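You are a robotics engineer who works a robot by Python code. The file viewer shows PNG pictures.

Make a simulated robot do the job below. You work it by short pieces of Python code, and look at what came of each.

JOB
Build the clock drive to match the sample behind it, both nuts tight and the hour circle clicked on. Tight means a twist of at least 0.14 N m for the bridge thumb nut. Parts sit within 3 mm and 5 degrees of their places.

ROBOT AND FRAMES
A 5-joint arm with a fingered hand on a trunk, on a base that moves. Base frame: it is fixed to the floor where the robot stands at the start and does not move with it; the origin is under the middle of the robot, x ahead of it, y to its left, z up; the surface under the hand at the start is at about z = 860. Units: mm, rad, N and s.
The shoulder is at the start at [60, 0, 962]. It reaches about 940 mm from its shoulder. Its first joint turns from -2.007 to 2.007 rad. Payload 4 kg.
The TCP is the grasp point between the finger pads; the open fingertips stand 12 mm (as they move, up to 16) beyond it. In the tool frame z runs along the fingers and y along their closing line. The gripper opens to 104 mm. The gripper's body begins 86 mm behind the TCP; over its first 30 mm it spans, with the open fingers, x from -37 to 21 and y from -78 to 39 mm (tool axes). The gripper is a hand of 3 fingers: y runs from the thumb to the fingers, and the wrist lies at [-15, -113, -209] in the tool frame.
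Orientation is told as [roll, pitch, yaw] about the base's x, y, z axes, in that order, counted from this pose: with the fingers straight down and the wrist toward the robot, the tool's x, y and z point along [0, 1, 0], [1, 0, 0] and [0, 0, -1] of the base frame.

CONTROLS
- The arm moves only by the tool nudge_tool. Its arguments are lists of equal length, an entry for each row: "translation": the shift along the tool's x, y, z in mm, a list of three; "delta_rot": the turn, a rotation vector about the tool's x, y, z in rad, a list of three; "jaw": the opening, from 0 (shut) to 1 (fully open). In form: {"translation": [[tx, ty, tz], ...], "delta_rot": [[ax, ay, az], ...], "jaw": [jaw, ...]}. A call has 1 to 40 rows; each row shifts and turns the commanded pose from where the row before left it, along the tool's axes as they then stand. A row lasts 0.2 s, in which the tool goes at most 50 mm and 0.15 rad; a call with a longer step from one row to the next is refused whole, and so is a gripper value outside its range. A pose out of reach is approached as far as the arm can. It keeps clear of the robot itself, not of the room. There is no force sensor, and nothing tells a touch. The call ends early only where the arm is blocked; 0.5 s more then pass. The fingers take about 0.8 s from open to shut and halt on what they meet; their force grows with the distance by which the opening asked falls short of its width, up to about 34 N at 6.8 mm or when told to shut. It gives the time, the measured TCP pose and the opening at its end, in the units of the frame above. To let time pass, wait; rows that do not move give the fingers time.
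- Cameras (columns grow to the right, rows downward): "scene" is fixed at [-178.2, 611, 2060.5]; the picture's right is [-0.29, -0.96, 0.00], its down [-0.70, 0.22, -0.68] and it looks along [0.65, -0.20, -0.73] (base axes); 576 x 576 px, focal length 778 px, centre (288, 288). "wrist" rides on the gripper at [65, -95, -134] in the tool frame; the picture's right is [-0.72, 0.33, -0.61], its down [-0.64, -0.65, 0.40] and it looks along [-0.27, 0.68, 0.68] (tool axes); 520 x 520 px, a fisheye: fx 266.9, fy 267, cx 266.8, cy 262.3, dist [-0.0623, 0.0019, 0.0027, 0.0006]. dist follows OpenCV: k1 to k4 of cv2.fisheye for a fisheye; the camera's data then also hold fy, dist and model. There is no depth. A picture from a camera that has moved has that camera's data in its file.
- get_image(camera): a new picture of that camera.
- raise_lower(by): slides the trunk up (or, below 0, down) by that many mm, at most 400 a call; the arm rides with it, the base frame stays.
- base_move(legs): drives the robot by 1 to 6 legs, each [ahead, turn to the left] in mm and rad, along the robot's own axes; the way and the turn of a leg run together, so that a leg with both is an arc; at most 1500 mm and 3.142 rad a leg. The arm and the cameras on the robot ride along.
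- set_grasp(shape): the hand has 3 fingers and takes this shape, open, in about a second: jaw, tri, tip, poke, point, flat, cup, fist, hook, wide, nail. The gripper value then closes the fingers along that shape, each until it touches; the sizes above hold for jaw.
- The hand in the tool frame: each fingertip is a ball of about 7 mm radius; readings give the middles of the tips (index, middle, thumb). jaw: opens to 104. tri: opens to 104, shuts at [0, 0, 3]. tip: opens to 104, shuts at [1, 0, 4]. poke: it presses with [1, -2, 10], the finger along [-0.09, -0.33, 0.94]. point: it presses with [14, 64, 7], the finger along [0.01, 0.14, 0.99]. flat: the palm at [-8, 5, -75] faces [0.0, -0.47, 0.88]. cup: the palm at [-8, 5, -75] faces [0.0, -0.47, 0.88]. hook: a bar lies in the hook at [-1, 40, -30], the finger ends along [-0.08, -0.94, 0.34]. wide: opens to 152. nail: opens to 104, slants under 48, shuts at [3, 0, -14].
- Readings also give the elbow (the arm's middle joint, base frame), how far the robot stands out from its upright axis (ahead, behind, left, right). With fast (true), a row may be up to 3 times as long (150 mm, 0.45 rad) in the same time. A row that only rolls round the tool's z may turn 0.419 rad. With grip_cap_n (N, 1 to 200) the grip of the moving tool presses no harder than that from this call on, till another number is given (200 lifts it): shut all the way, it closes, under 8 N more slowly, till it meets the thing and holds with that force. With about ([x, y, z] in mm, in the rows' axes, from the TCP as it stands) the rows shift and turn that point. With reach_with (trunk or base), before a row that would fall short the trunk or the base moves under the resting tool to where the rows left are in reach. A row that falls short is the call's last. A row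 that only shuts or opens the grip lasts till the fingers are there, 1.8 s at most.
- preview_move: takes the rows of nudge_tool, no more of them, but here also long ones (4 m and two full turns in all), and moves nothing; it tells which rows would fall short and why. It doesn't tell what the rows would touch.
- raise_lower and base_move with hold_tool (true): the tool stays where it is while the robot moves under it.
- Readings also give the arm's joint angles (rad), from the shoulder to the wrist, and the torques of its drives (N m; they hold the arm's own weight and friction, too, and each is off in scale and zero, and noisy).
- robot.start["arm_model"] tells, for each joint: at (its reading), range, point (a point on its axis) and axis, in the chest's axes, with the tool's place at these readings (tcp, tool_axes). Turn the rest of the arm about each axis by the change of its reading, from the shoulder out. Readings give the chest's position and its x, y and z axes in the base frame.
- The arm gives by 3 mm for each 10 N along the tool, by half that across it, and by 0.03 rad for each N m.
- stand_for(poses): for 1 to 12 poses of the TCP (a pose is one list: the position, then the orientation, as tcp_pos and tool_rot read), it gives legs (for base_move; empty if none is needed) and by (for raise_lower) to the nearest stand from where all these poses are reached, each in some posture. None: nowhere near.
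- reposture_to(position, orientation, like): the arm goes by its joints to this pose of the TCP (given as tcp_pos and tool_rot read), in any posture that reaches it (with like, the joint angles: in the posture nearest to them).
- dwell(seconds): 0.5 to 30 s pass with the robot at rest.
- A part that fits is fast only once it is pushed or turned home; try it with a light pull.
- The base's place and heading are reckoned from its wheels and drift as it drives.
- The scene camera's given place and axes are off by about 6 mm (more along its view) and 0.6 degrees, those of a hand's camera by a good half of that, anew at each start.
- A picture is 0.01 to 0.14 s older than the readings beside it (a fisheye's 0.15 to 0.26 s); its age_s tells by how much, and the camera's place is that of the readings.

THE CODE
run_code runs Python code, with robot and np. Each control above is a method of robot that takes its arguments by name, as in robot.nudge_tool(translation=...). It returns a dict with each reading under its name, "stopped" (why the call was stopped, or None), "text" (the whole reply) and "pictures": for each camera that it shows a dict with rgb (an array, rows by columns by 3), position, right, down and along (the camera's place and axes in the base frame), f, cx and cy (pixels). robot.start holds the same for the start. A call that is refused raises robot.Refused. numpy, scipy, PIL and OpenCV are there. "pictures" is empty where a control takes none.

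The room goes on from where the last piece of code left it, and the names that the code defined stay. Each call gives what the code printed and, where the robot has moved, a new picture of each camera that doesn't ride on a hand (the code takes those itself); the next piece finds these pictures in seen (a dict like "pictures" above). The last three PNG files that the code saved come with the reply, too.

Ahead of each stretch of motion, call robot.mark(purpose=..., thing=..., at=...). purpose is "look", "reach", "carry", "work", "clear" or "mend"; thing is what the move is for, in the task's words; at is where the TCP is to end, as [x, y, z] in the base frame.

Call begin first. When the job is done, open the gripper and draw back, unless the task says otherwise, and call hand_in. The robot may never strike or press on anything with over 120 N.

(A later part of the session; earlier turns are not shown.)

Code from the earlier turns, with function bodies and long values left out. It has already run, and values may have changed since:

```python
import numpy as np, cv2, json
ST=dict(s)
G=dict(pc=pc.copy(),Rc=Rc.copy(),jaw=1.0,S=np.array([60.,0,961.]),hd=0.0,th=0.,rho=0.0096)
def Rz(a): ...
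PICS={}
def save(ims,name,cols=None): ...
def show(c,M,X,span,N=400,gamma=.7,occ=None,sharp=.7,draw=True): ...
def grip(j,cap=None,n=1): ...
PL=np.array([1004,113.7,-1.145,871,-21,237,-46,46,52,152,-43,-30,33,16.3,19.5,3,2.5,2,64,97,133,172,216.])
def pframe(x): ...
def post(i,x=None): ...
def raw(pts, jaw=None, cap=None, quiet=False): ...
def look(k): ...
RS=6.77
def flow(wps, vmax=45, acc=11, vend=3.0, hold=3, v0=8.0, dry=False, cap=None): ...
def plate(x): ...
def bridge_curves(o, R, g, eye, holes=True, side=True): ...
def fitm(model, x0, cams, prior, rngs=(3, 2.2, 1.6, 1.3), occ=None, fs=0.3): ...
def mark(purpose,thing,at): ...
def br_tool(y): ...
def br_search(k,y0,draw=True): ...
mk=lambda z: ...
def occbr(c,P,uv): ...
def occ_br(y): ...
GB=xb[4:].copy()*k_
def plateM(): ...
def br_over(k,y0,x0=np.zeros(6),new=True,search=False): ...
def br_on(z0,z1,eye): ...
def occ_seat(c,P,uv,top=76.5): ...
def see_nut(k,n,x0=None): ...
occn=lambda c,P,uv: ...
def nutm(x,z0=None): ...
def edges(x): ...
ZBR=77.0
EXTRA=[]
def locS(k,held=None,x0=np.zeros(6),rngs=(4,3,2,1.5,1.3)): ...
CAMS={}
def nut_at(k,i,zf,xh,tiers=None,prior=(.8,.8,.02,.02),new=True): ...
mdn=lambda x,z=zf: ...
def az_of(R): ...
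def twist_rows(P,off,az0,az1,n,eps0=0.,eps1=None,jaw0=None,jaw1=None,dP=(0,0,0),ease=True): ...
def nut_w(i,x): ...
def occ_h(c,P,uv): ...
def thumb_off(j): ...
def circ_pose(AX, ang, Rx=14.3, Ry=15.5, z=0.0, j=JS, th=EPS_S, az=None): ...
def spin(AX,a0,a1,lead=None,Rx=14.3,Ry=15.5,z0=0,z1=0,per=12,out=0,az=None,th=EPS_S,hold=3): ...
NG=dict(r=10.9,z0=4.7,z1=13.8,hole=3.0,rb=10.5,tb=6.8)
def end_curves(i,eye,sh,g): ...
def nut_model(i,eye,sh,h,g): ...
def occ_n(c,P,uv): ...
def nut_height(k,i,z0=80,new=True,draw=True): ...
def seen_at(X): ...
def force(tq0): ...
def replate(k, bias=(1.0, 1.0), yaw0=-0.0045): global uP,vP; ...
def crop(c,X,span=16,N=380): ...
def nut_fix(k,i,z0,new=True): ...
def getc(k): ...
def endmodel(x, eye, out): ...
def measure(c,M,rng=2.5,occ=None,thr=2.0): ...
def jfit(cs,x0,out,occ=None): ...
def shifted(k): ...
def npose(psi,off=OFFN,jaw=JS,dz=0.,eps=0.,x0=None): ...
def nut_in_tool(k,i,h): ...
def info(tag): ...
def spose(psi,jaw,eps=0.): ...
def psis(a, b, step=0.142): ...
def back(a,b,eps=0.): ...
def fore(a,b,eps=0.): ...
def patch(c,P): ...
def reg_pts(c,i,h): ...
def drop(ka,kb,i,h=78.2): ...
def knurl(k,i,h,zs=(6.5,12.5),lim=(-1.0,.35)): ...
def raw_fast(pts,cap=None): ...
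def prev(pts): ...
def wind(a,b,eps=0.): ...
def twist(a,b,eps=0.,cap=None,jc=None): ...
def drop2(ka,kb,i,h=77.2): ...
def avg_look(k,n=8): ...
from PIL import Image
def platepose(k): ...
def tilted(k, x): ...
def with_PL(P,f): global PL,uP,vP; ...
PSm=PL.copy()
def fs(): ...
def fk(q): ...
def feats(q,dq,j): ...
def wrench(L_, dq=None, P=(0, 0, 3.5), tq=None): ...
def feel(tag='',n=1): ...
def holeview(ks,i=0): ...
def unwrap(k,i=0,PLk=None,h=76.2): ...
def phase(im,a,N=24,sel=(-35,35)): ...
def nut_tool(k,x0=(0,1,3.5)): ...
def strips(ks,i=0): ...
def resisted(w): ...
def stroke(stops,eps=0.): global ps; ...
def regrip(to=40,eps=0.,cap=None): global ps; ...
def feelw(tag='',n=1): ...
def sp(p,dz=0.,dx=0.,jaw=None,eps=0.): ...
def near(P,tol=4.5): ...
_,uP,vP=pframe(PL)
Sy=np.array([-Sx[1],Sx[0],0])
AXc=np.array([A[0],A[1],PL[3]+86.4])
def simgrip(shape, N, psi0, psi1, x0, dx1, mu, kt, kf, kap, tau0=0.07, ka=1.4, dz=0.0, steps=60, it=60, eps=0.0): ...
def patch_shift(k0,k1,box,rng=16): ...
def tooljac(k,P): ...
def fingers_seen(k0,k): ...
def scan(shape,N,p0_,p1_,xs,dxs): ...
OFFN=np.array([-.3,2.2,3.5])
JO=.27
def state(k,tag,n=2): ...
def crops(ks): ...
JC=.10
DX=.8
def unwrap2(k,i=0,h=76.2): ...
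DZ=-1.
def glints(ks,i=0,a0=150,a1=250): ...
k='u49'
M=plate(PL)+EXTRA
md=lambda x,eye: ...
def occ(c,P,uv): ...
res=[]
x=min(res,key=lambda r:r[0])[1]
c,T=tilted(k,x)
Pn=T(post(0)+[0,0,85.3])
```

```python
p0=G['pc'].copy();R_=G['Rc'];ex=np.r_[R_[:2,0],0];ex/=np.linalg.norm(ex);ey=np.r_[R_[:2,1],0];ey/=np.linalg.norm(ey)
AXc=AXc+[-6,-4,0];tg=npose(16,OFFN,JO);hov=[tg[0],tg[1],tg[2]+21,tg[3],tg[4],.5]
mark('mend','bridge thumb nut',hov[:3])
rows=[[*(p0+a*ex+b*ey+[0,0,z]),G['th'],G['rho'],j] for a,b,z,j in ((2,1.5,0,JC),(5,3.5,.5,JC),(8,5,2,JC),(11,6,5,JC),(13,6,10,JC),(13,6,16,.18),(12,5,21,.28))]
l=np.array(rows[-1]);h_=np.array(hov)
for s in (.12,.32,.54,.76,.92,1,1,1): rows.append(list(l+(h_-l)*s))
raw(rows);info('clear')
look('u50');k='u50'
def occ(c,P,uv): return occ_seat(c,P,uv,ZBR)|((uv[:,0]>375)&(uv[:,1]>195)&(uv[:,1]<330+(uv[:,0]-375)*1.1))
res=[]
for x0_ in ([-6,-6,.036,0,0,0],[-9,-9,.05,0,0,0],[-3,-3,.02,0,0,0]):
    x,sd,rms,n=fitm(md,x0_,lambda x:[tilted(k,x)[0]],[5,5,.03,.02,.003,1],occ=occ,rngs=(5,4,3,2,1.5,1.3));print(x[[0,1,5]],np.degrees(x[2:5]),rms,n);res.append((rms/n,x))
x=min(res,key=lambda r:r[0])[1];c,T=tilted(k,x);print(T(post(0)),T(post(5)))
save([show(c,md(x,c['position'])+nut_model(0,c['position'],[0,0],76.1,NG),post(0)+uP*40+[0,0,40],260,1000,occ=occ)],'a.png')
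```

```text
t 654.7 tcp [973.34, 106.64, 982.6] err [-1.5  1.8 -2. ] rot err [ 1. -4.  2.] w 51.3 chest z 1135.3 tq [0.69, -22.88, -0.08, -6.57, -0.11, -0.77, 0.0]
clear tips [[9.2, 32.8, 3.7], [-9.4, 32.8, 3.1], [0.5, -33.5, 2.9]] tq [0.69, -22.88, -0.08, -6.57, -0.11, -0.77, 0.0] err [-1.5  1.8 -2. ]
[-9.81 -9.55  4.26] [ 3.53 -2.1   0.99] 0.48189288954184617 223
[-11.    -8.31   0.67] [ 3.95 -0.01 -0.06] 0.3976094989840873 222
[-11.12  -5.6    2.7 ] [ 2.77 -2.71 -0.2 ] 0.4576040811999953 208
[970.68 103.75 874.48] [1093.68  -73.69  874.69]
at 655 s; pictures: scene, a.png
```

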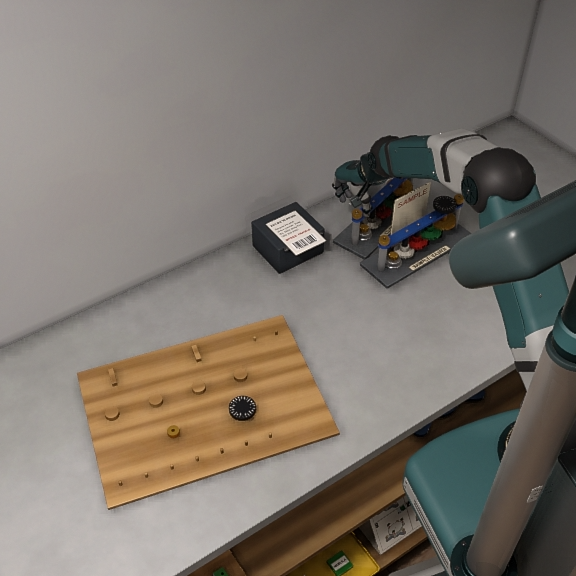

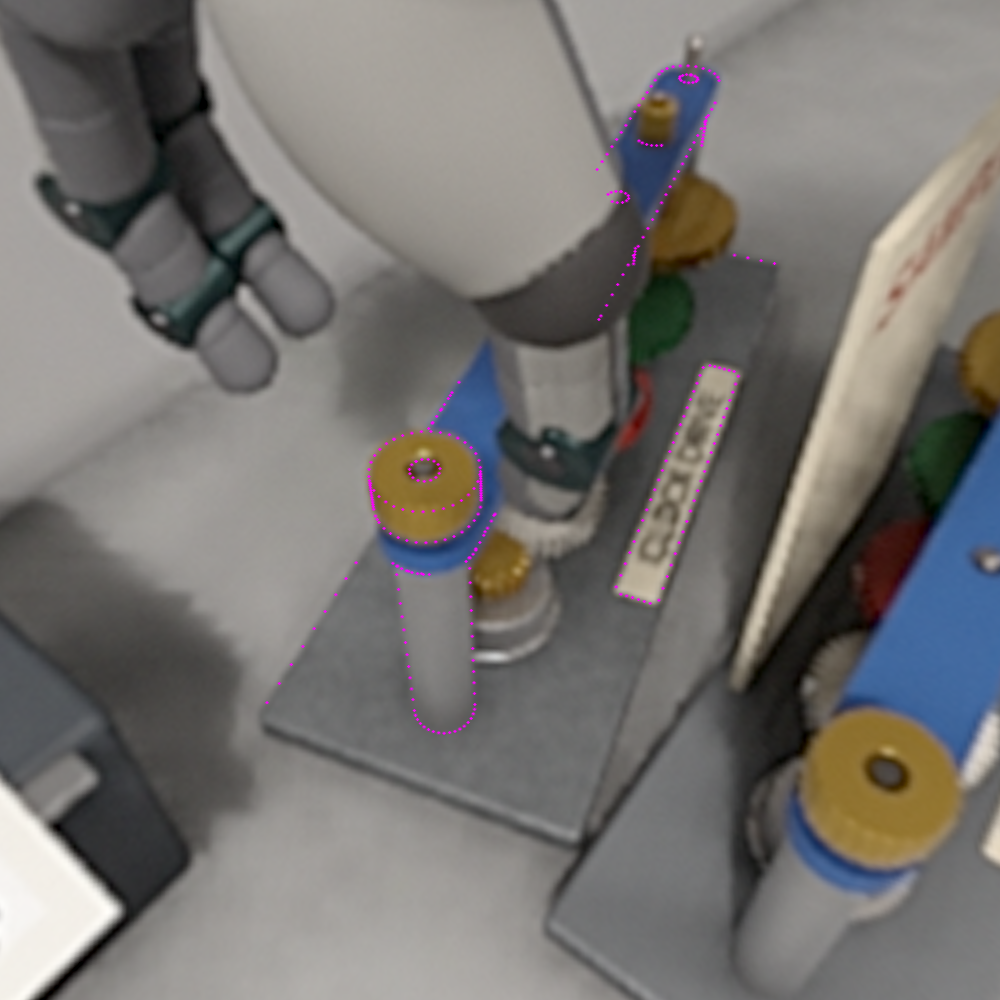

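```python
PL_old3=PL.copy();Pn=T(post(0));PL[:2]=Pn[:2];PL[2]+=x[2];_,uP,vP=pframe(PL)
replate('u50',bias=(.5,1.));A,h=nut_fix('u50',0,76.1,new=False)
# has the sample moved?
def fs():
    c=CAMS['u50'];oc=lambda c,P,uv:np.hypot(uv[:,0]-266,uv[:,1]-262)>262
    print('sample nut shift',fitm(lambda x,eye:nut_model(0,eye,x[:2],x[2],NG),[0,0,76.4],[c],[2,2,4],occ=oc,rngs=(5,4,3,2,1.5,1.3)))
with_PL(PSm,fs)
print('gap',[(round(float((post(0)+uP*a-vP*46-np.r_[PSm[:2],PL[3]])@Sy-44),1)) for a in (-20,236)])
AXc=np.array([A[0],A[1],PL[3]+86.0]);AZ0=np.arctan2(*(AXc-G['S'])[1::-1])-.019;OFFN=np.array([0.,1.6,3.5])
tg=npose(18,OFFN,JO);mark('mend','clock drive plate',tg[:3])
flow([[tg[0],tg[1],tg[2]+11,tg[3],tg[4],.36],tg],vmax=8,v0=3,acc=3,vend=2,hold=3);ps=18
feelw('open');h,im=nut_height('u51',0,76.1);e=nut_in_tool('u51',0,h);glints(['u51'],a0=146,a1=246)
b1=np.array(Image.open('b.png'));with_PL(PL_old3,lambda:glints(['u41','u47','u48'],a0=146,a1=246));Image.fromarray(np.vstack([np.array(Image.open('b.png')),b1])).save('b.png')
```

```text
u50 plate fit [ 1.11  1.21 -1.52] [0.21 0.87 0.6 ] rms 0.41 224 true-cmd [-0.2   1.76 -1.84]
plate moves by [ 0.68 -0.74] yaw deg -0.3223342212522975
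u50 plate fit [ 1.81  0.43 -1.42] [-5.1  1.   0.9] rms 0.41 223 true-cmd [ 0.48  1.   -1.78]
u50 nut foot over plate 76.03 shift [0.13 0.04] sd [0.14 0.1  0.2 ] rms 0.43 129
axis in commanded frame [-0.34 -1.   89.79]
sample nut shift (array([ 0.47, -1.72, 76.57]), array([0.09, 0.11, 0.22]), np.float64(0.504070627244658), np.int64(138))
gap [2.9, 70.6]
t 656.5 tcp [964.48, 101.75, 961.4] err [-4.8 -0.5 -1.8] rot err [ 2. -1. -3.] w 27.7 chest z 1135.3 tq [0.75, -22.58, -0.26, -6.26, -0.11, -0.83, -0.04]
open t 656.5 F [ 0.  -0.3 -0.4] up 0.4 M -0.018 index [8.9, 20.8, 4.1] middle [-9.4, 20.9, 3.6] thumb [-0.3, -23.9, 4.0] w 27.7 z 961.4
u51 plate fit [ 1.41  0.11 -1.07] [-5.26 -0.17  0.51] rms 0.38 230 true-cmd [-0.62 -0.37 -1.66]
u51 nut foot over plate 76.11 shift [0.19 0.28] sd [0.19 0.11 0.22] rms 0.45 112
nut middle in tool [0.92 3.22 2.24]
at 657 s; pictures: scene, a.png, b.png
```

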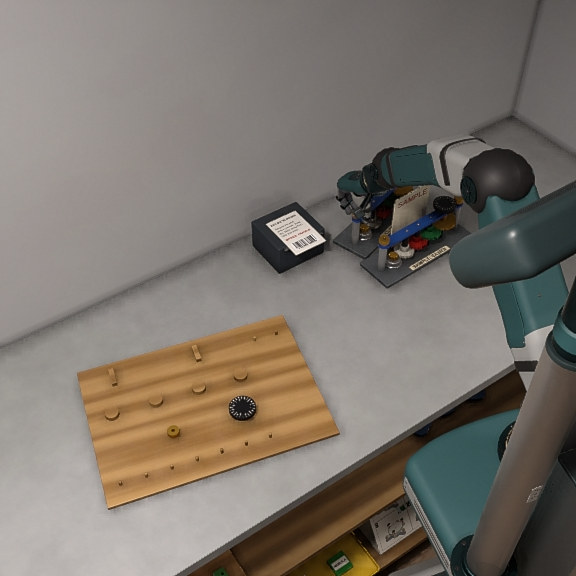

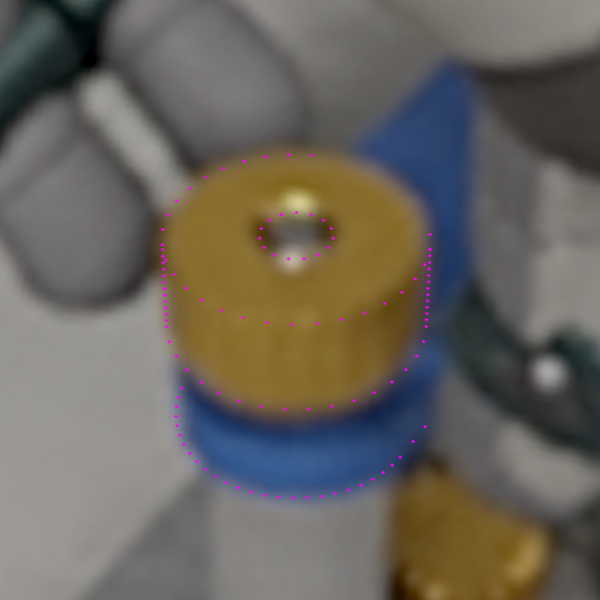

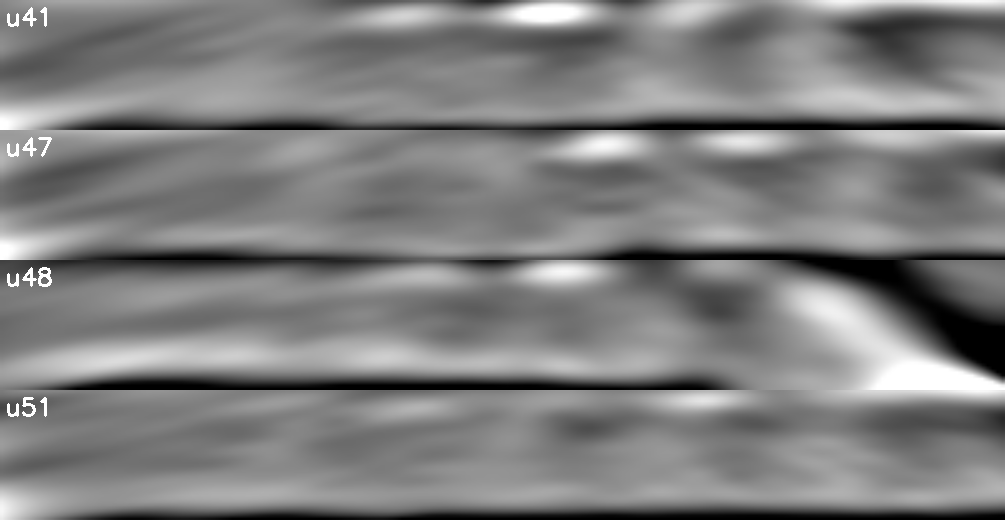

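```python
AX0=AXc.copy();P5_=post(5).copy();r0_=AX0[:2]-P5_[:2]
def arcpose(s,dz,jaw):
    global AXc
    a=-s/216.;AXc=np.r_[P5_[:2]+Rz(a)[:2,:2]@r0_,AX0[2]];return sp(18+np.degrees(a)*.9,dz,.8,jaw)
mark('mend','clock drive plate',arcpose(30,1,.05)[:3])
raw([arcpose(1,.5,.2)],quiet=True,cap=12);grip(.05,cap=12)
raw([arcpose(s,dz,.05) for s,dz in ((2,2),(5,3),(8,3.5),(11,3.5),(14,3.5),(16,3.5),(16,3.5))],quiet=True);feelw('drag',2)
look('u52');k='u52';M=plate(PL)+EXTRA
md=lambda x,eye:M+bridge_curves(post(0)+[0,0,ZBR]-uP*.4,Rz(PL[2]),GB,eye)
def occ(c,P,uv): return occ_seat(c,P,uv,ZBR)|((uv[:,0]>375)&(uv[:,1]>195)&(uv[:,1]<330+(uv[:,0]-375)*1.1))
def findplate(k,starts):
    res=[]
    for x0_ in starts:
        x,sd,rms,n=fitm(md,x0_,lambda x:[tilted(k,x)[0]],[5,5,.03,.05,.01,1],occ=occ,rngs=(5,4,3,2,1.5,1.3));res.append((rms/n,x,rms,n))
    _,x,rms,n=min(res,key=lambda r:r[0]);c,T=tilted(k,x);print(x[[0,1,5]],np.degrees(x[2:5]),'rms %.2f'%rms,n,'P0',T(post(0)),'P5',T(post(5)),'nut moved',T(post(0)+[0,0,85])-post(0)-[0,0,85])
    save([show(c,md(x,c['position'])+nut_model(0,c['position'],[0,0],76.1,NG),post(0)+uP*40+[0,0,40],260,900,occ=occ)],'a.png');return x,T
x,T=findplate(k,[[*(vP[:2]*s+uP[:2]*s*.2),-s/216,t,0,0] for s,t in ((12,0),(8,0),(4,-.08),(0,-.12),(15,0))])
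```

```text
grip t 657.9 w 19.3 [[9.9, 16.2, 2.5], [-9.3, 15.3, 3.1], [-0.2, -14.4, 2.4]]
drag t 659.5 F [-1.3 -8.   0.6] up -0.4 M 0.034 index [8.0, 15.3, 3.2] middle [-7.3, 12.5, 3.3] thumb [0.1, -16.4, 2.4] w 18.5 z 964.0
drag t 659.8 F [-0.9 -7.8  0.4] up -0.3 M -0.018 index [8.0, 15.3, 3.2] middle [-7.3, 12.5, 3.3] thumb [0.1, -16.4, 2.4] w 18.5 z 963.9
[ 5.8  12.07 -0.4 ] [-2.99  0.13  0.09] rms 0.43 239 P0 [978.46 113.05 873.52] P5 [1090.99  -71.22  873.17] nut moved [ 7.    9.81 -0.29]
at 660 s; pictures: scene, a.png
```

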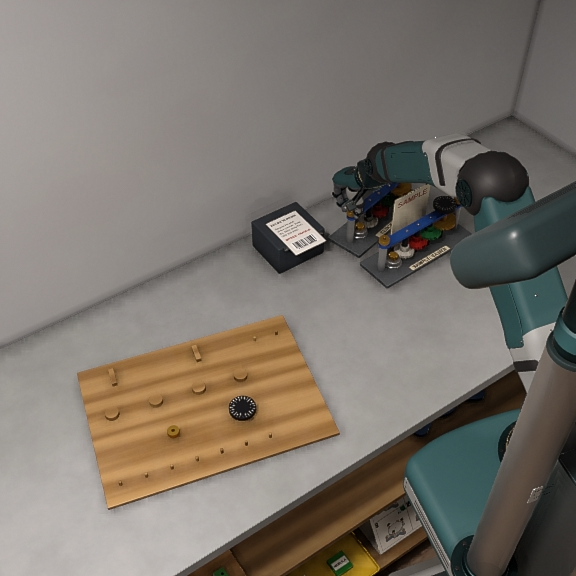

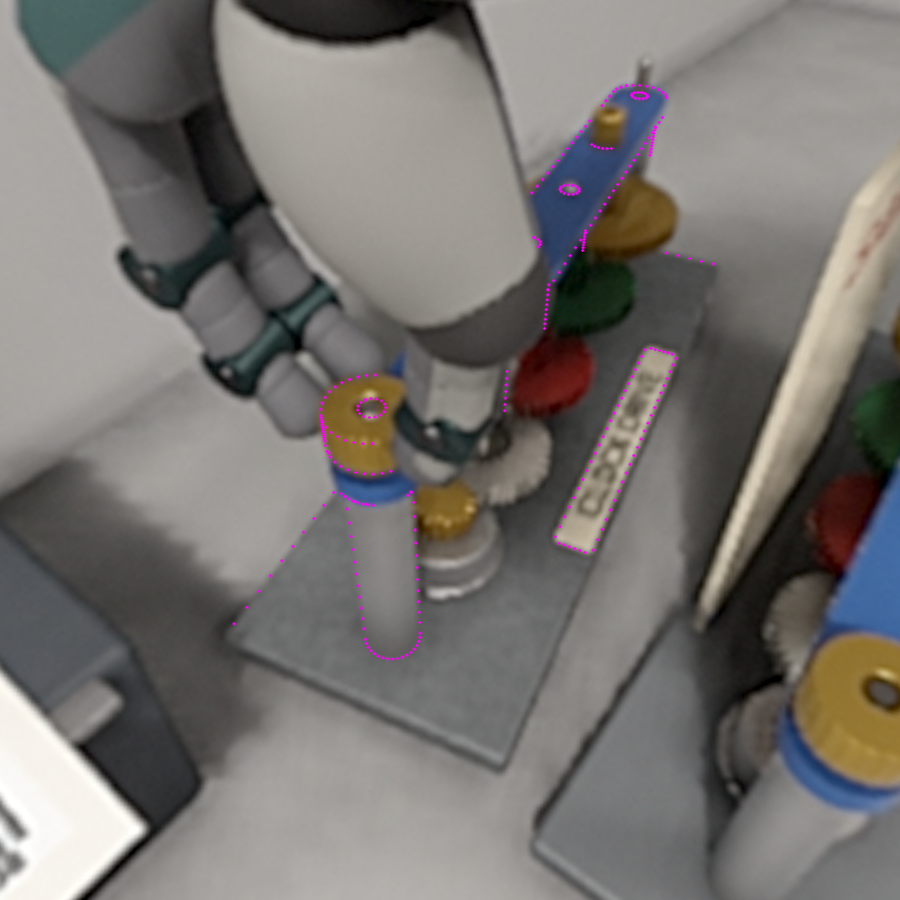

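```python
raw([arcpose(s,dz,.05) for s,dz in ((18,3.5),(22,3.5),(26,3),(30,2.5),(32,2),(30,1),(28,.5))],quiet=True);feelw('eased')
raw([arcpose(28,.3,JO)]*3,quiet=True);ps=18-np.degrees(28/216)*.9
look('u53');x,T=findplate('u53',[[*(vP[:2]*s+uP[:2]*(s*.2-3)),-s/216,0,0,0] for s in (24,27,30)])
PL_old4=PL.copy();Pn=T(post(0));PL[:2]=Pn[:2];PL[2]+=x[2];_,uP,vP=pframe(PL)
replate('u53',bias=(.3,1.));A,h=nut_fix('u53',0,76.1,new=False);nut_in_tool('u53',0,h);glints(['u53'],a0=146,a1=246)
print('gap',[(round(float((post(0)+uP*a-vP*46-np.r_[PSm[:2],PL[3]])@Sy-44),1)) for a in (-20,236)],PL[:3],post(5),ps)
Image.fromarray(PICS['u53']['rgb']).resize((1040,1040),Image.LANCZOS).save('w.png')
```

```text
eased t 661.7 F [ 1.4 -3.  -0.5] up 0.3 M -0.016 index [9.6, 17.5, 2.1] middle [-8.7, 12.6, 1.4] thumb [1.6, -14.2, 2.3] w 19.1 z 963.6
[20.91 17.1   2.23] [-6.2   0.12  1.68] rms 0.45 221 P0 [994.92 115.71 876.14] P5 [1096.95  -74.47  869.82] nut moved [24.59 10.42  2.29]
u53 plate fit [ 2.62 -4.83 -0.21] [16.74  0.05  1.11] rms 0.39 227 true-cmd [ 1.11 -4.36 -0.39]
plate moves by [-0.75  5.34] yaw deg -1.1802613044119408
u53 plate fit [ 1.87  0.42 -0.34] [-3.85 -0.17  1.  ] rms 0.37 232 true-cmd [ 0.38  0.9  -0.5 ]
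u53 nut foot over plate 76.17 shift [0.27 0.17] sd [0.11 0.09 0.18] rms 0.40 98
axis in commanded frame [-0.15 -0.72 88.49]
nut middle in tool [3.31 1.68 3.48]
gap [31.7, 67.1] [994.17 121.05  -1.1 ] [1092.29  -71.27  873.81] 11.315492390140395
at 663 s; pictures: scene, a.png, b.png, w.png
```

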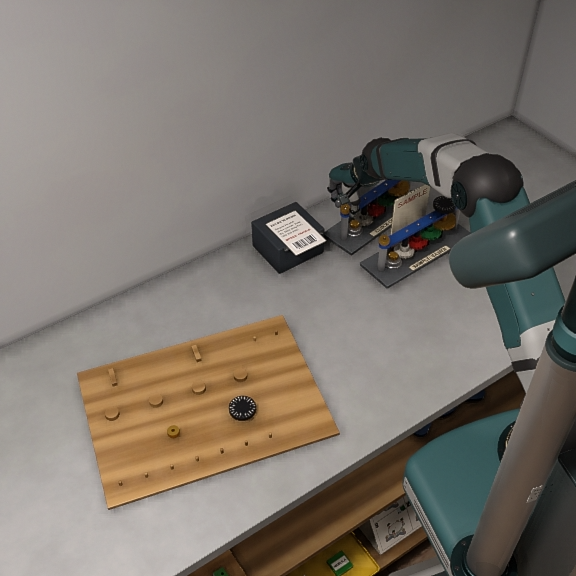

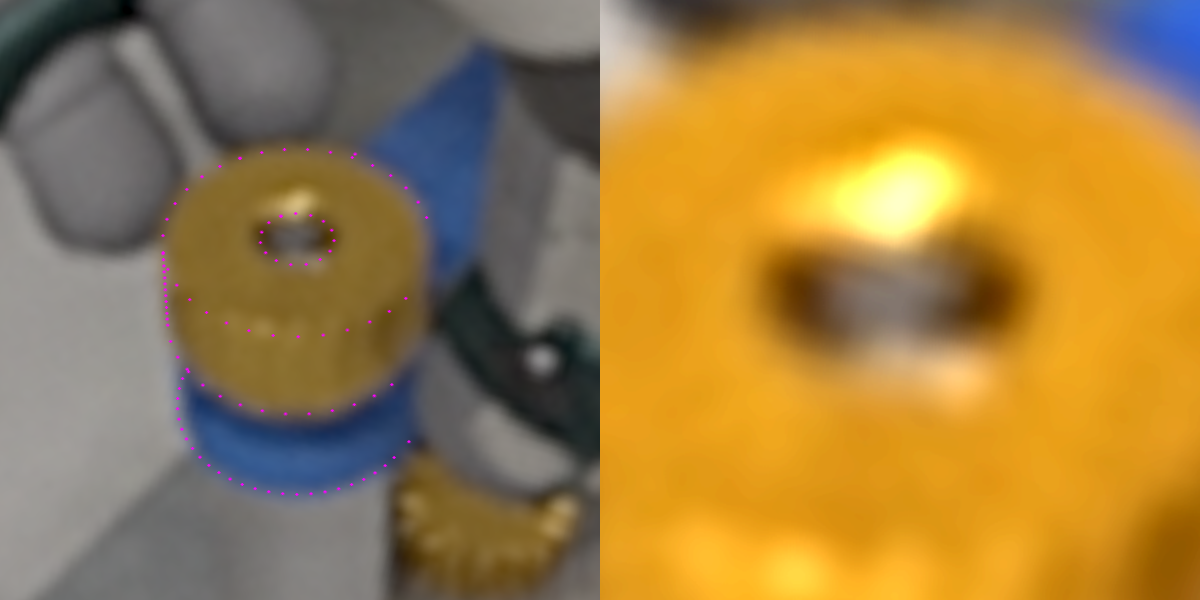

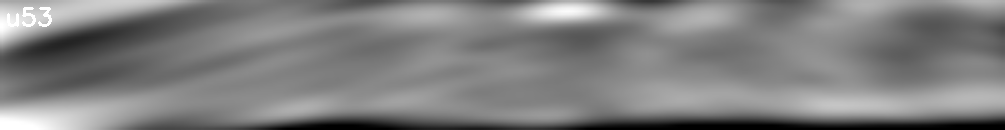

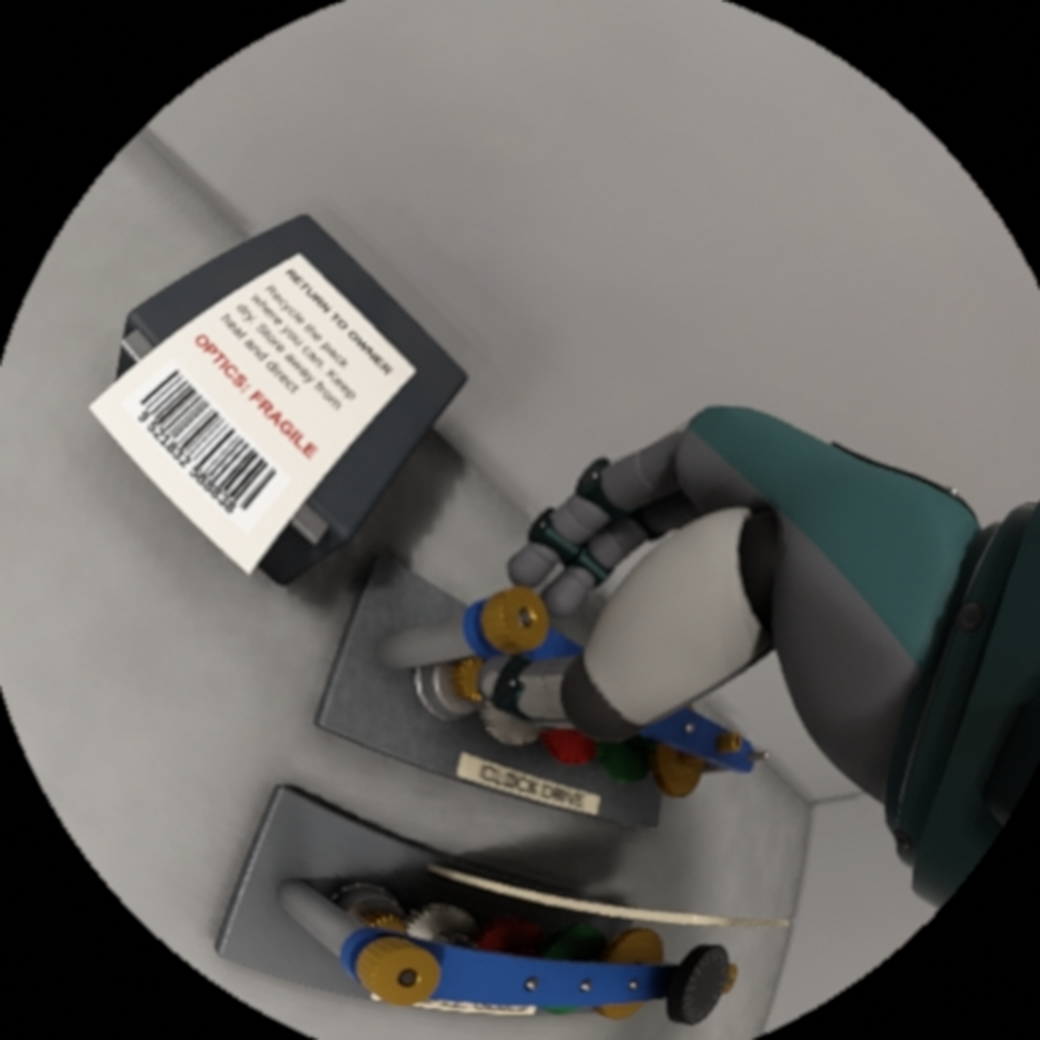

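```python
AXc=np.array([A[0],A[1],PL[3]+85.6]);AZ0=np.arctan2(*(AXc-G['S'])[1::-1])-.019;OFFN=np.array([0.,1.2,3.5]);DZ=0.;DX=0.
mark('work','bridge thumb nut',npose(0)[:3])
raw([sp(p,0,0,JO) for p in (15,20,20,20,20)],quiet=True,cap=200);ps=20
h,im=nut_height('u54',0,76.1,draw=False);e=nut_in_tool('u54',0,h);feelw('open')
```

```text
u54 plate fit [ 2.76  0.4  -0.44] [-5.8   1.87  4.87] rms 0.41 283 true-cmd [ 0.73  0.65 -1.36]
u54 nut foot over plate 76.04 shift [0.55 0.19] sd [0.14 0.1  0.19] rms 0.46 91
nut middle in tool [-0.    1.27  2.48]
open t 664.3 F [-0.1 -0.7 -0.6] up 0.6 M -0.003 index [9.2, 20.3, 4.0] middle [-9.0, 21.3, 2.9] thumb [0.0, -21.6, 2.0] w 29.7 z 961.1
at 664 s; pictures: scene
```

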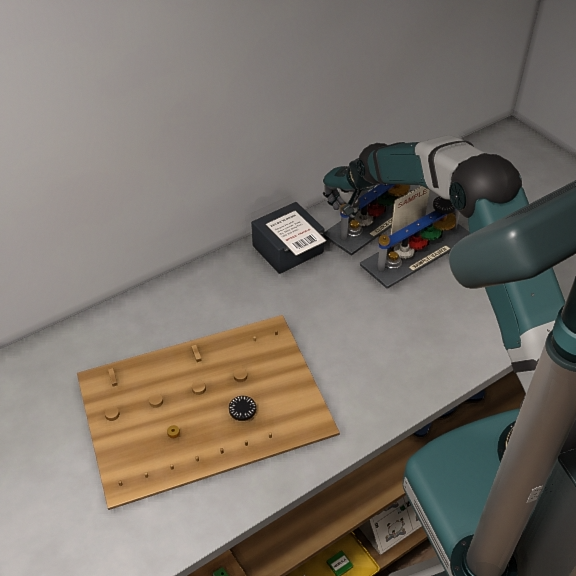

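```python
JC=.04;grip(JC,cap=200);raw([G['pc']],quiet=True);state('u55','grip',3);locS('u55');nut_in_tool('u55',0,76.2);glints(['u53','u54','u55'],a0=146,a1=246);crops(['u42','u54','u55'])
```

```text
grip t 665.4 w 15.0 [[9.3, 14.6, 3.1], [-7.1, 14.2, 2.5], [1.3, -13.9, 2.5]]
grip t 665.8 F [-2.1 -2.6  1. ] up -0.5 M -0.087 index [9.3, 14.6, 3.1] middle [-7.1, 14.2, 2.5] thumb [1.3, -13.9, 2.5] w 14.6 z 960.7
grip t 666.1 F [-1.9 -2.6  0.8] up -0.3 M -0.075 index [9.3, 14.6, 3.1] middle [-7.1, 14.2, 2.5] thumb [1.3, -13.9, 2.5] w 14.6 z 960.7
grip t 666.4 F [-1.7 -2.3  1.1] up -0.6 M -0.063 index [9.3, 14.6, 3.1] middle [-7.1, 14.2, 2.5] thumb [1.3, -13.9, 2.5] w 14.6 z 960.7
   seen: thumb [-0.1  0.6] index [0.7 0.4] middle [2.1 0.3] hole px [ 0.25 -1.  ] | M mean -0.062
u55 plate fit [ 3.17  0.18 -0.15] [-9.35 -0.62  7.42] rms 0.43 275 true-cmd [ 0.37 -0.1  -1.68]
nut middle in tool [0.49 2.32 2.36]
at 666 s; pictures: scene, b.png, w.png
```

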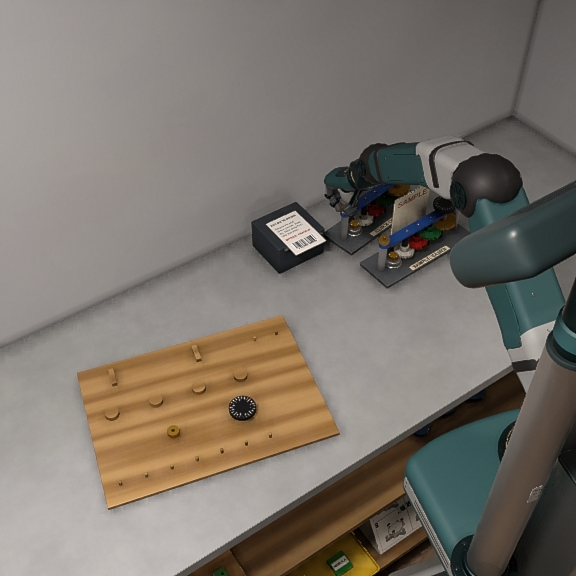

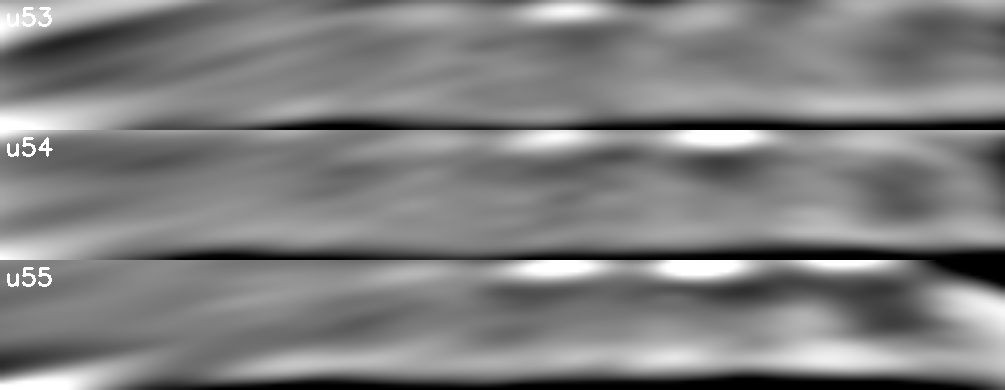

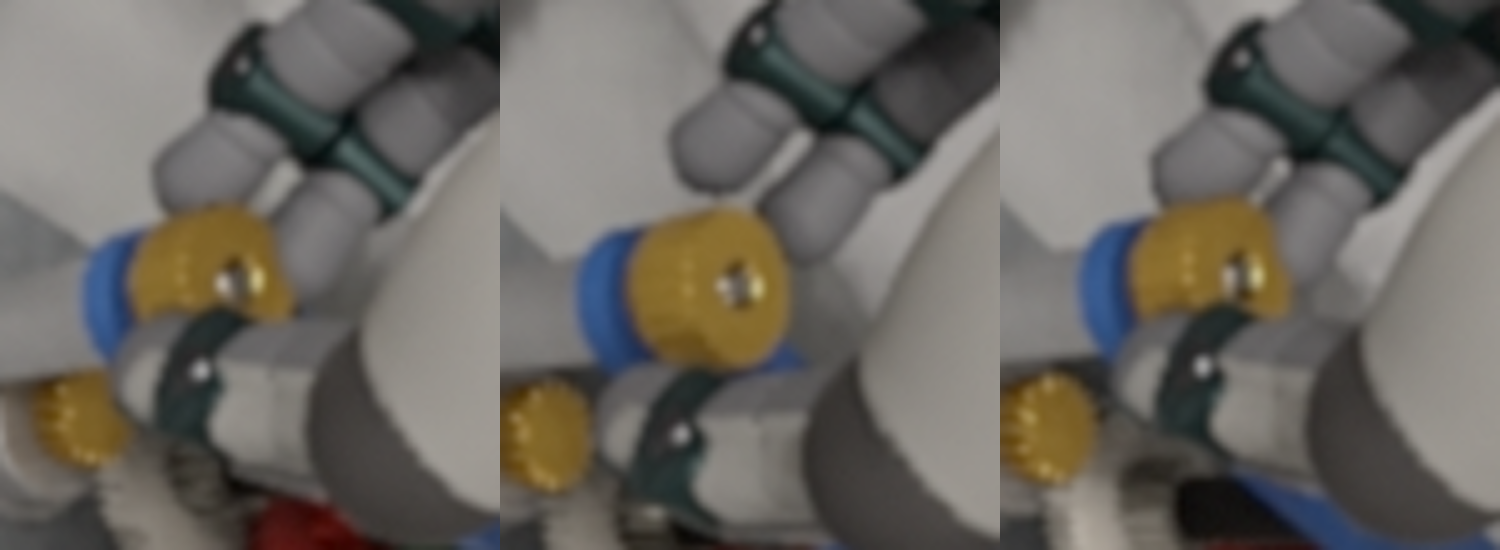

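```python
def step(k,b,dx,n=3,dz=None):
    global ps,DX,DZ
    dz=DZ if dz is None else dz
    raw([sp((ps+b)/2,(DZ+dz)/2,(DX+dx)/2),sp(b,dz,dx),sp(b,dz,dx)],quiet=True);ps=b;DX=dx;DZ=dz
    w=state(k,'psi %g dx %g'%(b,dx),n);M_=w[3]-.007*w[0];print('   thumb share %.1f N'%((M_/.0105-w[0])/2));return w,M_
w,M_=step('u56',13,-2)
if ST['fingertips'][2][0]<3 and (M_/.0105-w[0])/2<3.5: w,M_=step('u57',7,-4)
ks=[k for k in('u55','u56','u57') if k in PICS]
for k in ks[1:]: locS(k);nut_in_tool(k,0,76.2)
glints(ks,a0=146,a1=246);crops(ks)
```

```text
psi 13 dx -2 t 667.1 F [ 2.9 -2.2 -0.2] up -0.3 M 0.054 index [9.3, 14.6, 3.1] middle [-7.1, 14.2, 2.5] thumb [-1.5, -13.6, 2.3] w 14.0 z 960.5
psi 13 dx -2 t 667.5 F [ 4.5 -2.7 -0.3] up -0.4 M 0.031 index [9.3, 14.6, 3.1] middle [-7.1, 14.2, 2.5] thumb [-1.5, -13.6, 2.3] w 14.0 z 960.5
psi 13 dx -2 t 668.0 F [ 4.3 -2.8 -0.4] up -0.3 M 0.048 index [9.8, 13.7, 2.4] middle [-7.1, 14.2, 2.5] thumb [-1.5, -13.6, 2.3] w 14.1 z 960.5
   seen: thumb [-1.3  0.3] index [ 1.1 -0.4] middle [ 2.4 -0.1] hole px [ 0. -1.] | M mean 0.017
   thumb share -1.1 N
psi 7 dx -4 t 668.8 F [ 5.8 -3.9 -0.3] up -0.3 M 0.115 index [9.8, 13.7, 2.4] middle [-7.3, 12.6, 2.5] thumb [-1.5, -13.6, 2.3] w 13.9 z 961.6
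psi 7 dx -4 t 669.3 F [ 2.4 -5.1  0.1] up -0.3 M 0.034 index [9.0, 14.8, 3.4] middle [-9.9, 9.3, 2.1] thumb [-0.7, -12.6, 1.2] w 13.4 z 961.8
psi 7 dx -4 t 669.6 F [ 0.4 -5.2 -0.2] up 0.1 M 0.045 index [7.5, 16.1, 4.1] middle [-9.1, 9.2, 1.6] thumb [1.0, -13.9, 1.6] w 13.8 z 961.2
   seen: thumb [-0.5  1.1] index [-0.2  0.7] middle [-1.2 -3. ] hole px [-2.5 -3.5] | M mean 0.045
   thumb share 0.7 N
u56 plate fit [ 0.81  0.91 -1.11] [-1.42  0.19  0.56] rms 0.43 261 true-cmd [-0.8   1.67 -2.18]
nut middle in tool [0.7  1.91 1.85]
u57 plate fit [3.95 1.46 0.94] [ 0.48 -2.01  2.33] rms 0.44 224 true-cmd [-0.94  1.64 -1.88]
nut middle in tool [2.87 2.38 1.81]
at 670 s; pictures: scene, b.png, w.png
```

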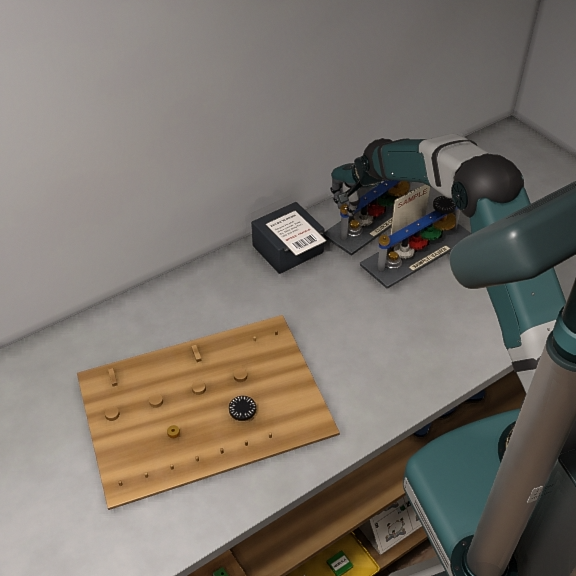

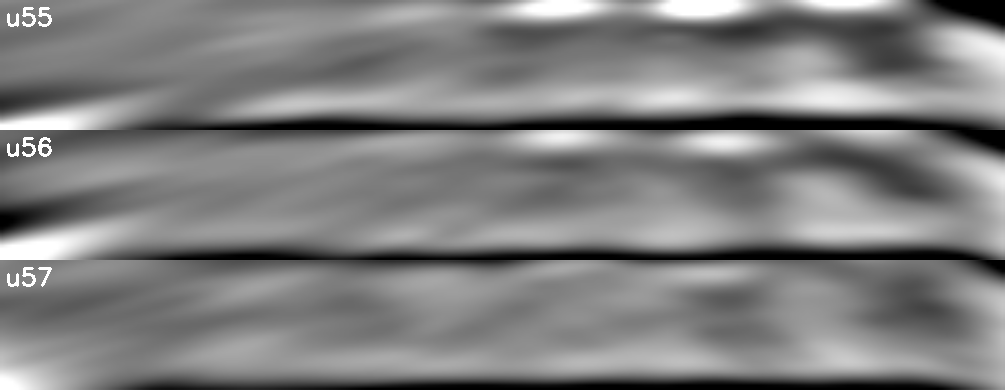

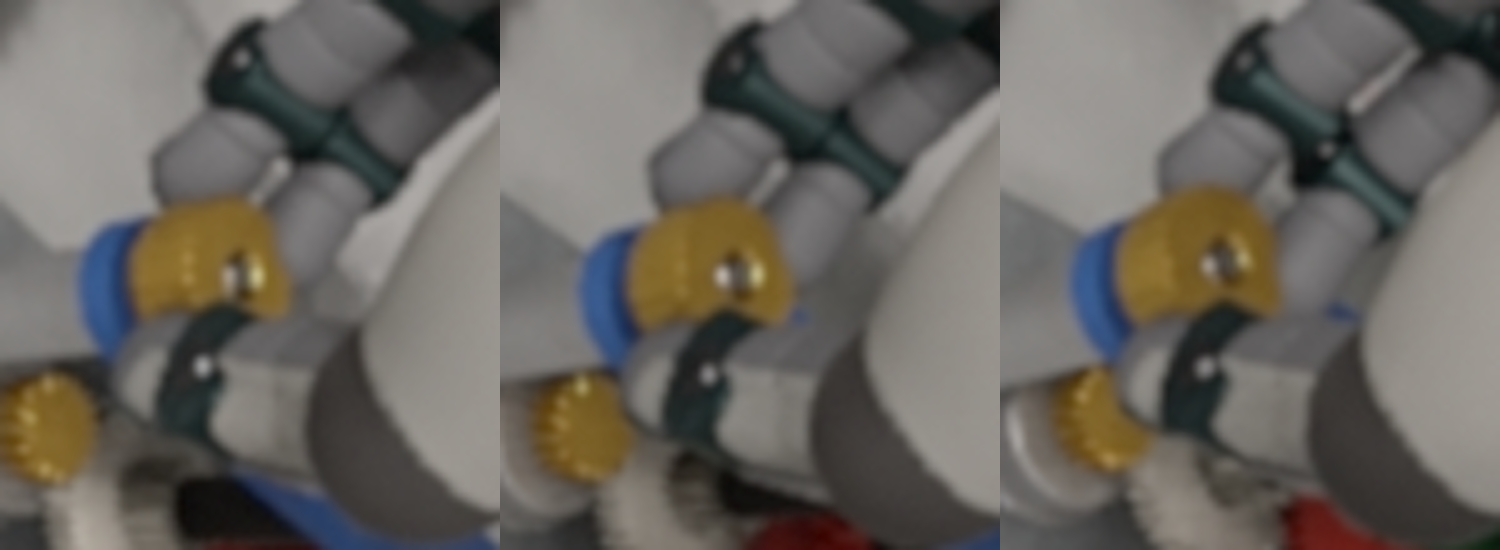

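```python
AXc[2]=PL[3]+86.5
raw([sp(7,-.5,-3,JO)]+[sp(p,0,d,JO) for p,d in ((11,-2),(17,-1),(22,-1),(25,-1),(25,-1),(25,-1))],quiet=True);ps=25;DX=-1;DZ=0
h,im=nut_height('u58',0,76.1,draw=False);e=nut_in_tool('u58',0,h);feelw('open');glints(['u54','u56','u58'],a0=160,a1=260)
```

```text
u58 plate fit [ 0.84 -0.5  -0.19] [-0.28  1.94 -0.15] rms 0.42 289 true-cmd [-0.21 -0.25 -0.65]
u58 nut foot over plate 76.15 shift [0.4  0.23] sd [0.16 0.11 0.17] rms 0.47 100
nut middle in tool [1.75 2.46 3.46]
open t 671.2 F [-0.3 -0.1 -0.1] up 0.2 M 0.015 index [7.7, 21.4, 4.6] middle [-8.6, 21.6, 4.3] thumb [0.1, -22.4, 2.6] w 30.0 z 963.2
at 671 s; pictures: scene, b.png
```

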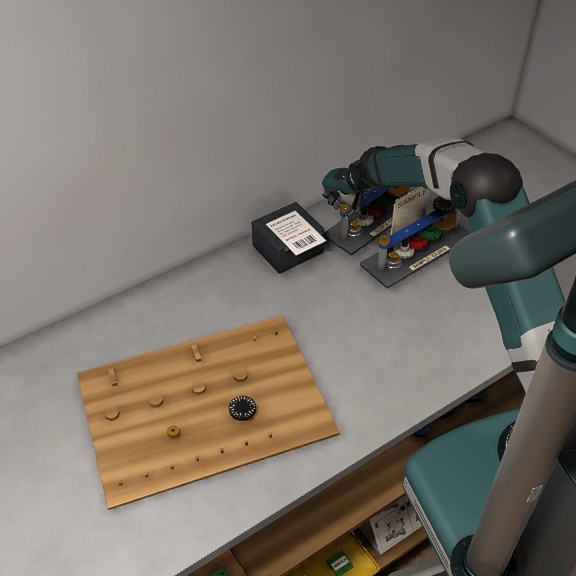

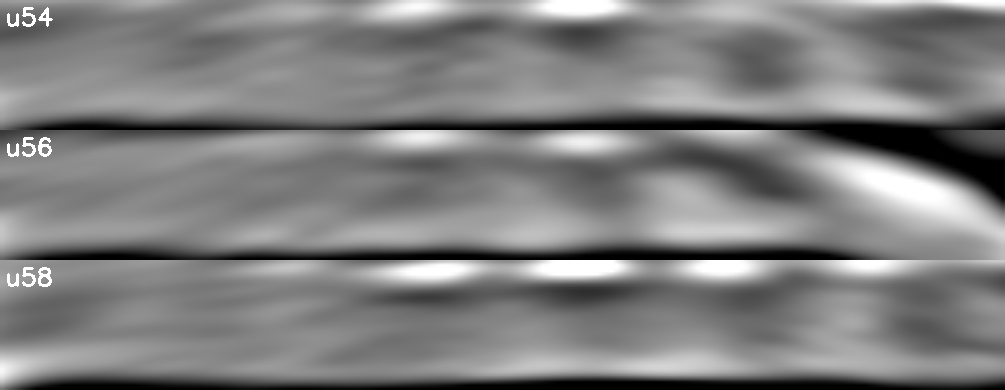

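```python
def flick(a,b,dx0,dx1,n=2,hold=1,eps=0.,dz=0.,back=None):
    global ps
    rows=[sp(a+(b-a)*(i+1)/n,dz,dx0+(dx1-dx0)*(i+1)/n,JC,eps) for i in range(n)]+[sp(b,dz,dx1,JC,eps)]*hold+[sp(b,dz,dx1,JO,eps)]*2
    raw_fast(rows);ps=b;feelw('after')
mark('work','bridge thumb nut',npose(-8)[:3]);DX=-.5
raw([sp(25,0,DX,.2)],quiet=True);grip(JC);feelw('grip')
flick(25,-8,DX,DX-.5)
look('u59');crops(['u58','u59'])
```

```text
grip t 673.2 w 13.3 [[10.1, 16.0, 5.0], [-9.6, 3.9, -0.8], [0.0, -13.2, 1.6]]
grip t 673.2 F [-5.6 -4.3 -1. ] up 2.8 M -0.122 index [10.1, 16.0, 5.0] middle [-9.6, 3.9, -0.8] thumb [0.0, -13.2, 1.6] w 13.3 z 965.2
after t 675.2 F [-0.1  0.4  0.5] up -0.5 M -0.003 index [7.7, 21.4, 4.4] middle [-8.6, 20.9, 3.9] thumb [0.1, -22.9, 2.6] w 29.2 z 964.2
at 675 s; pictures: scene, w.png
```

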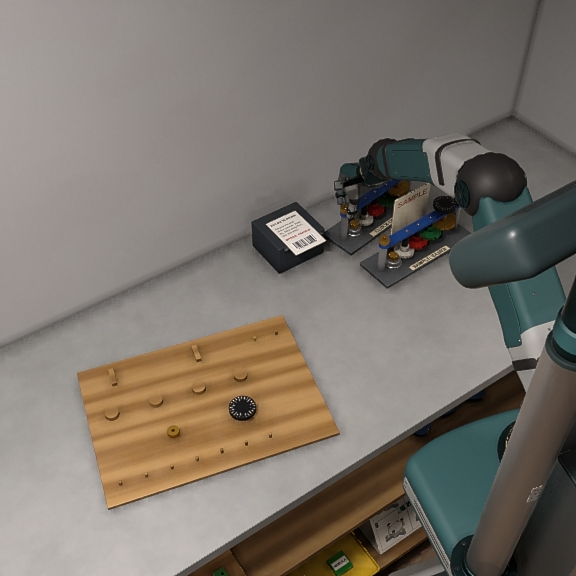

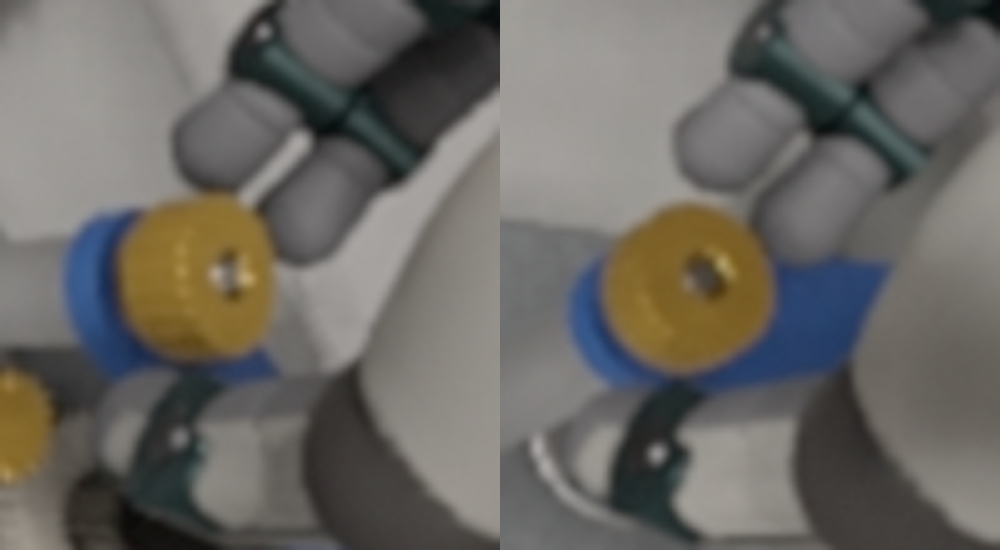

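```python
AXc[2]=PL[3]+85.6
raw([sp(p,0,-.5,JO) for p in (-3,3,9,14,16,16,16,16)],quiet=True);ps=16
h,im=nut_height('u60',0,76.1,draw=False);e=nut_in_tool('u60',0,h);feelw('open');glints(['u54','u58','u60'],a0=160,a1=260);crops(['u59','u60'])
```

```text
u60 plate fit [2.02 0.53 1.14] [ 2.77 -2.    6.87] rms 0.41 269 true-cmd [ 0.02  0.03 -0.26]
u60 nut foot over plate 76.30 shift [0.59 0.36] sd [0.15 0.1  0.22] rms 0.46 97
nut middle in tool [1.15 2.26 3.11]
open t 676.8 F [-0.2 -0.2 -0.1] up 0.1 M 0.021 index [7.7, 21.4, 4.4] middle [-8.6, 20.9, 3.9] thumb [-0.6, -22.5, 2.7] w 29.2 z 963.0
at 677 s; pictures: scene, b.png, w.png
```

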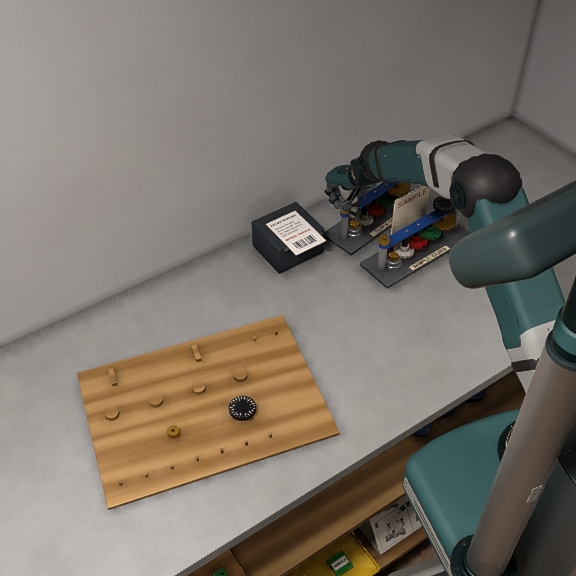

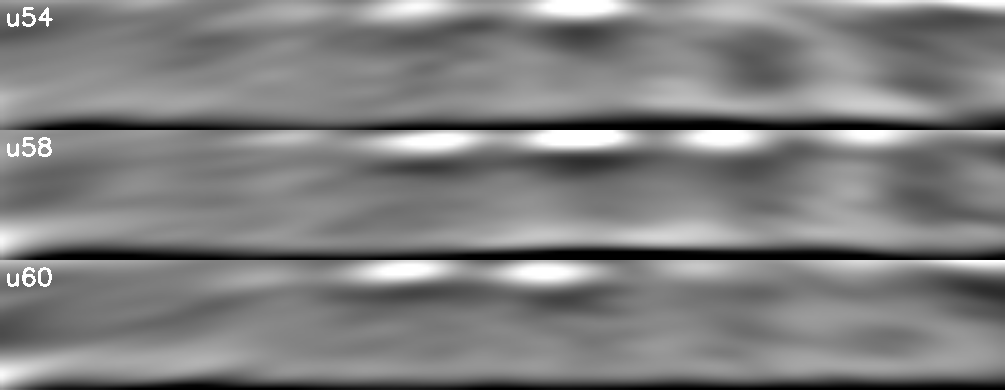

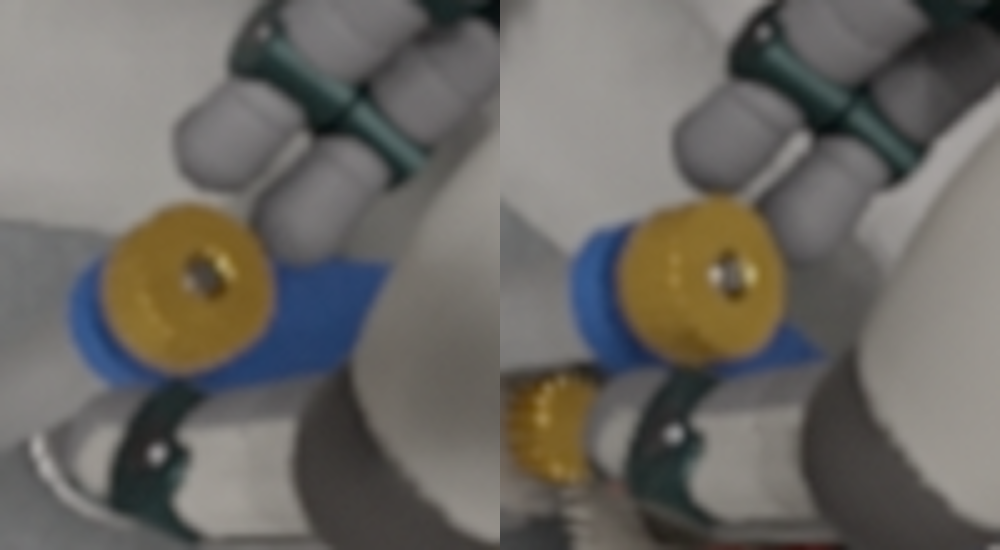

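```python
mark('work','bridge thumb nut',npose(-14)[:3]);DX=-.3;DZ=-1.
raw([sp(16,DZ,DX,.2)],quiet=True);grip(JC);w=feelw('grip')
ft=np.array(ST['fingertips'])
if ft[1,1]>11 and ft[0,1]>11 and abs(ft[2,0])<2.5:
    flick(16,-14,DX,DX-.5,dz=DZ)
    raw([sp(p,-.5,-.5,JO) for p in (-9,-3,3,9,14,16,16,16,16)],quiet=True);ps=16
    h,im=nut_height('u61',0,76.1,draw=False);e=nut_in_tool('u61',0,h);feelw('open');glints(['u58','u60','u61'],a0=160,a1=260);crops(['u60','u61'])
```

```text
grip t 678.4 w 14.5 [[8.2, 16.8, 3.9], [-9.9, 8.2, 2.2], [-1.2, -12.8, 2.8]]
grip t 678.4 F [-3.3 -3.8  1.4] up -0.7 M -0.072 index [8.2, 16.8, 3.9] middle [-9.9, 8.2, 2.2] thumb [-1.2, -12.8, 2.8] w 14.5 z 960.7
at 678 s; pictures: scene
```

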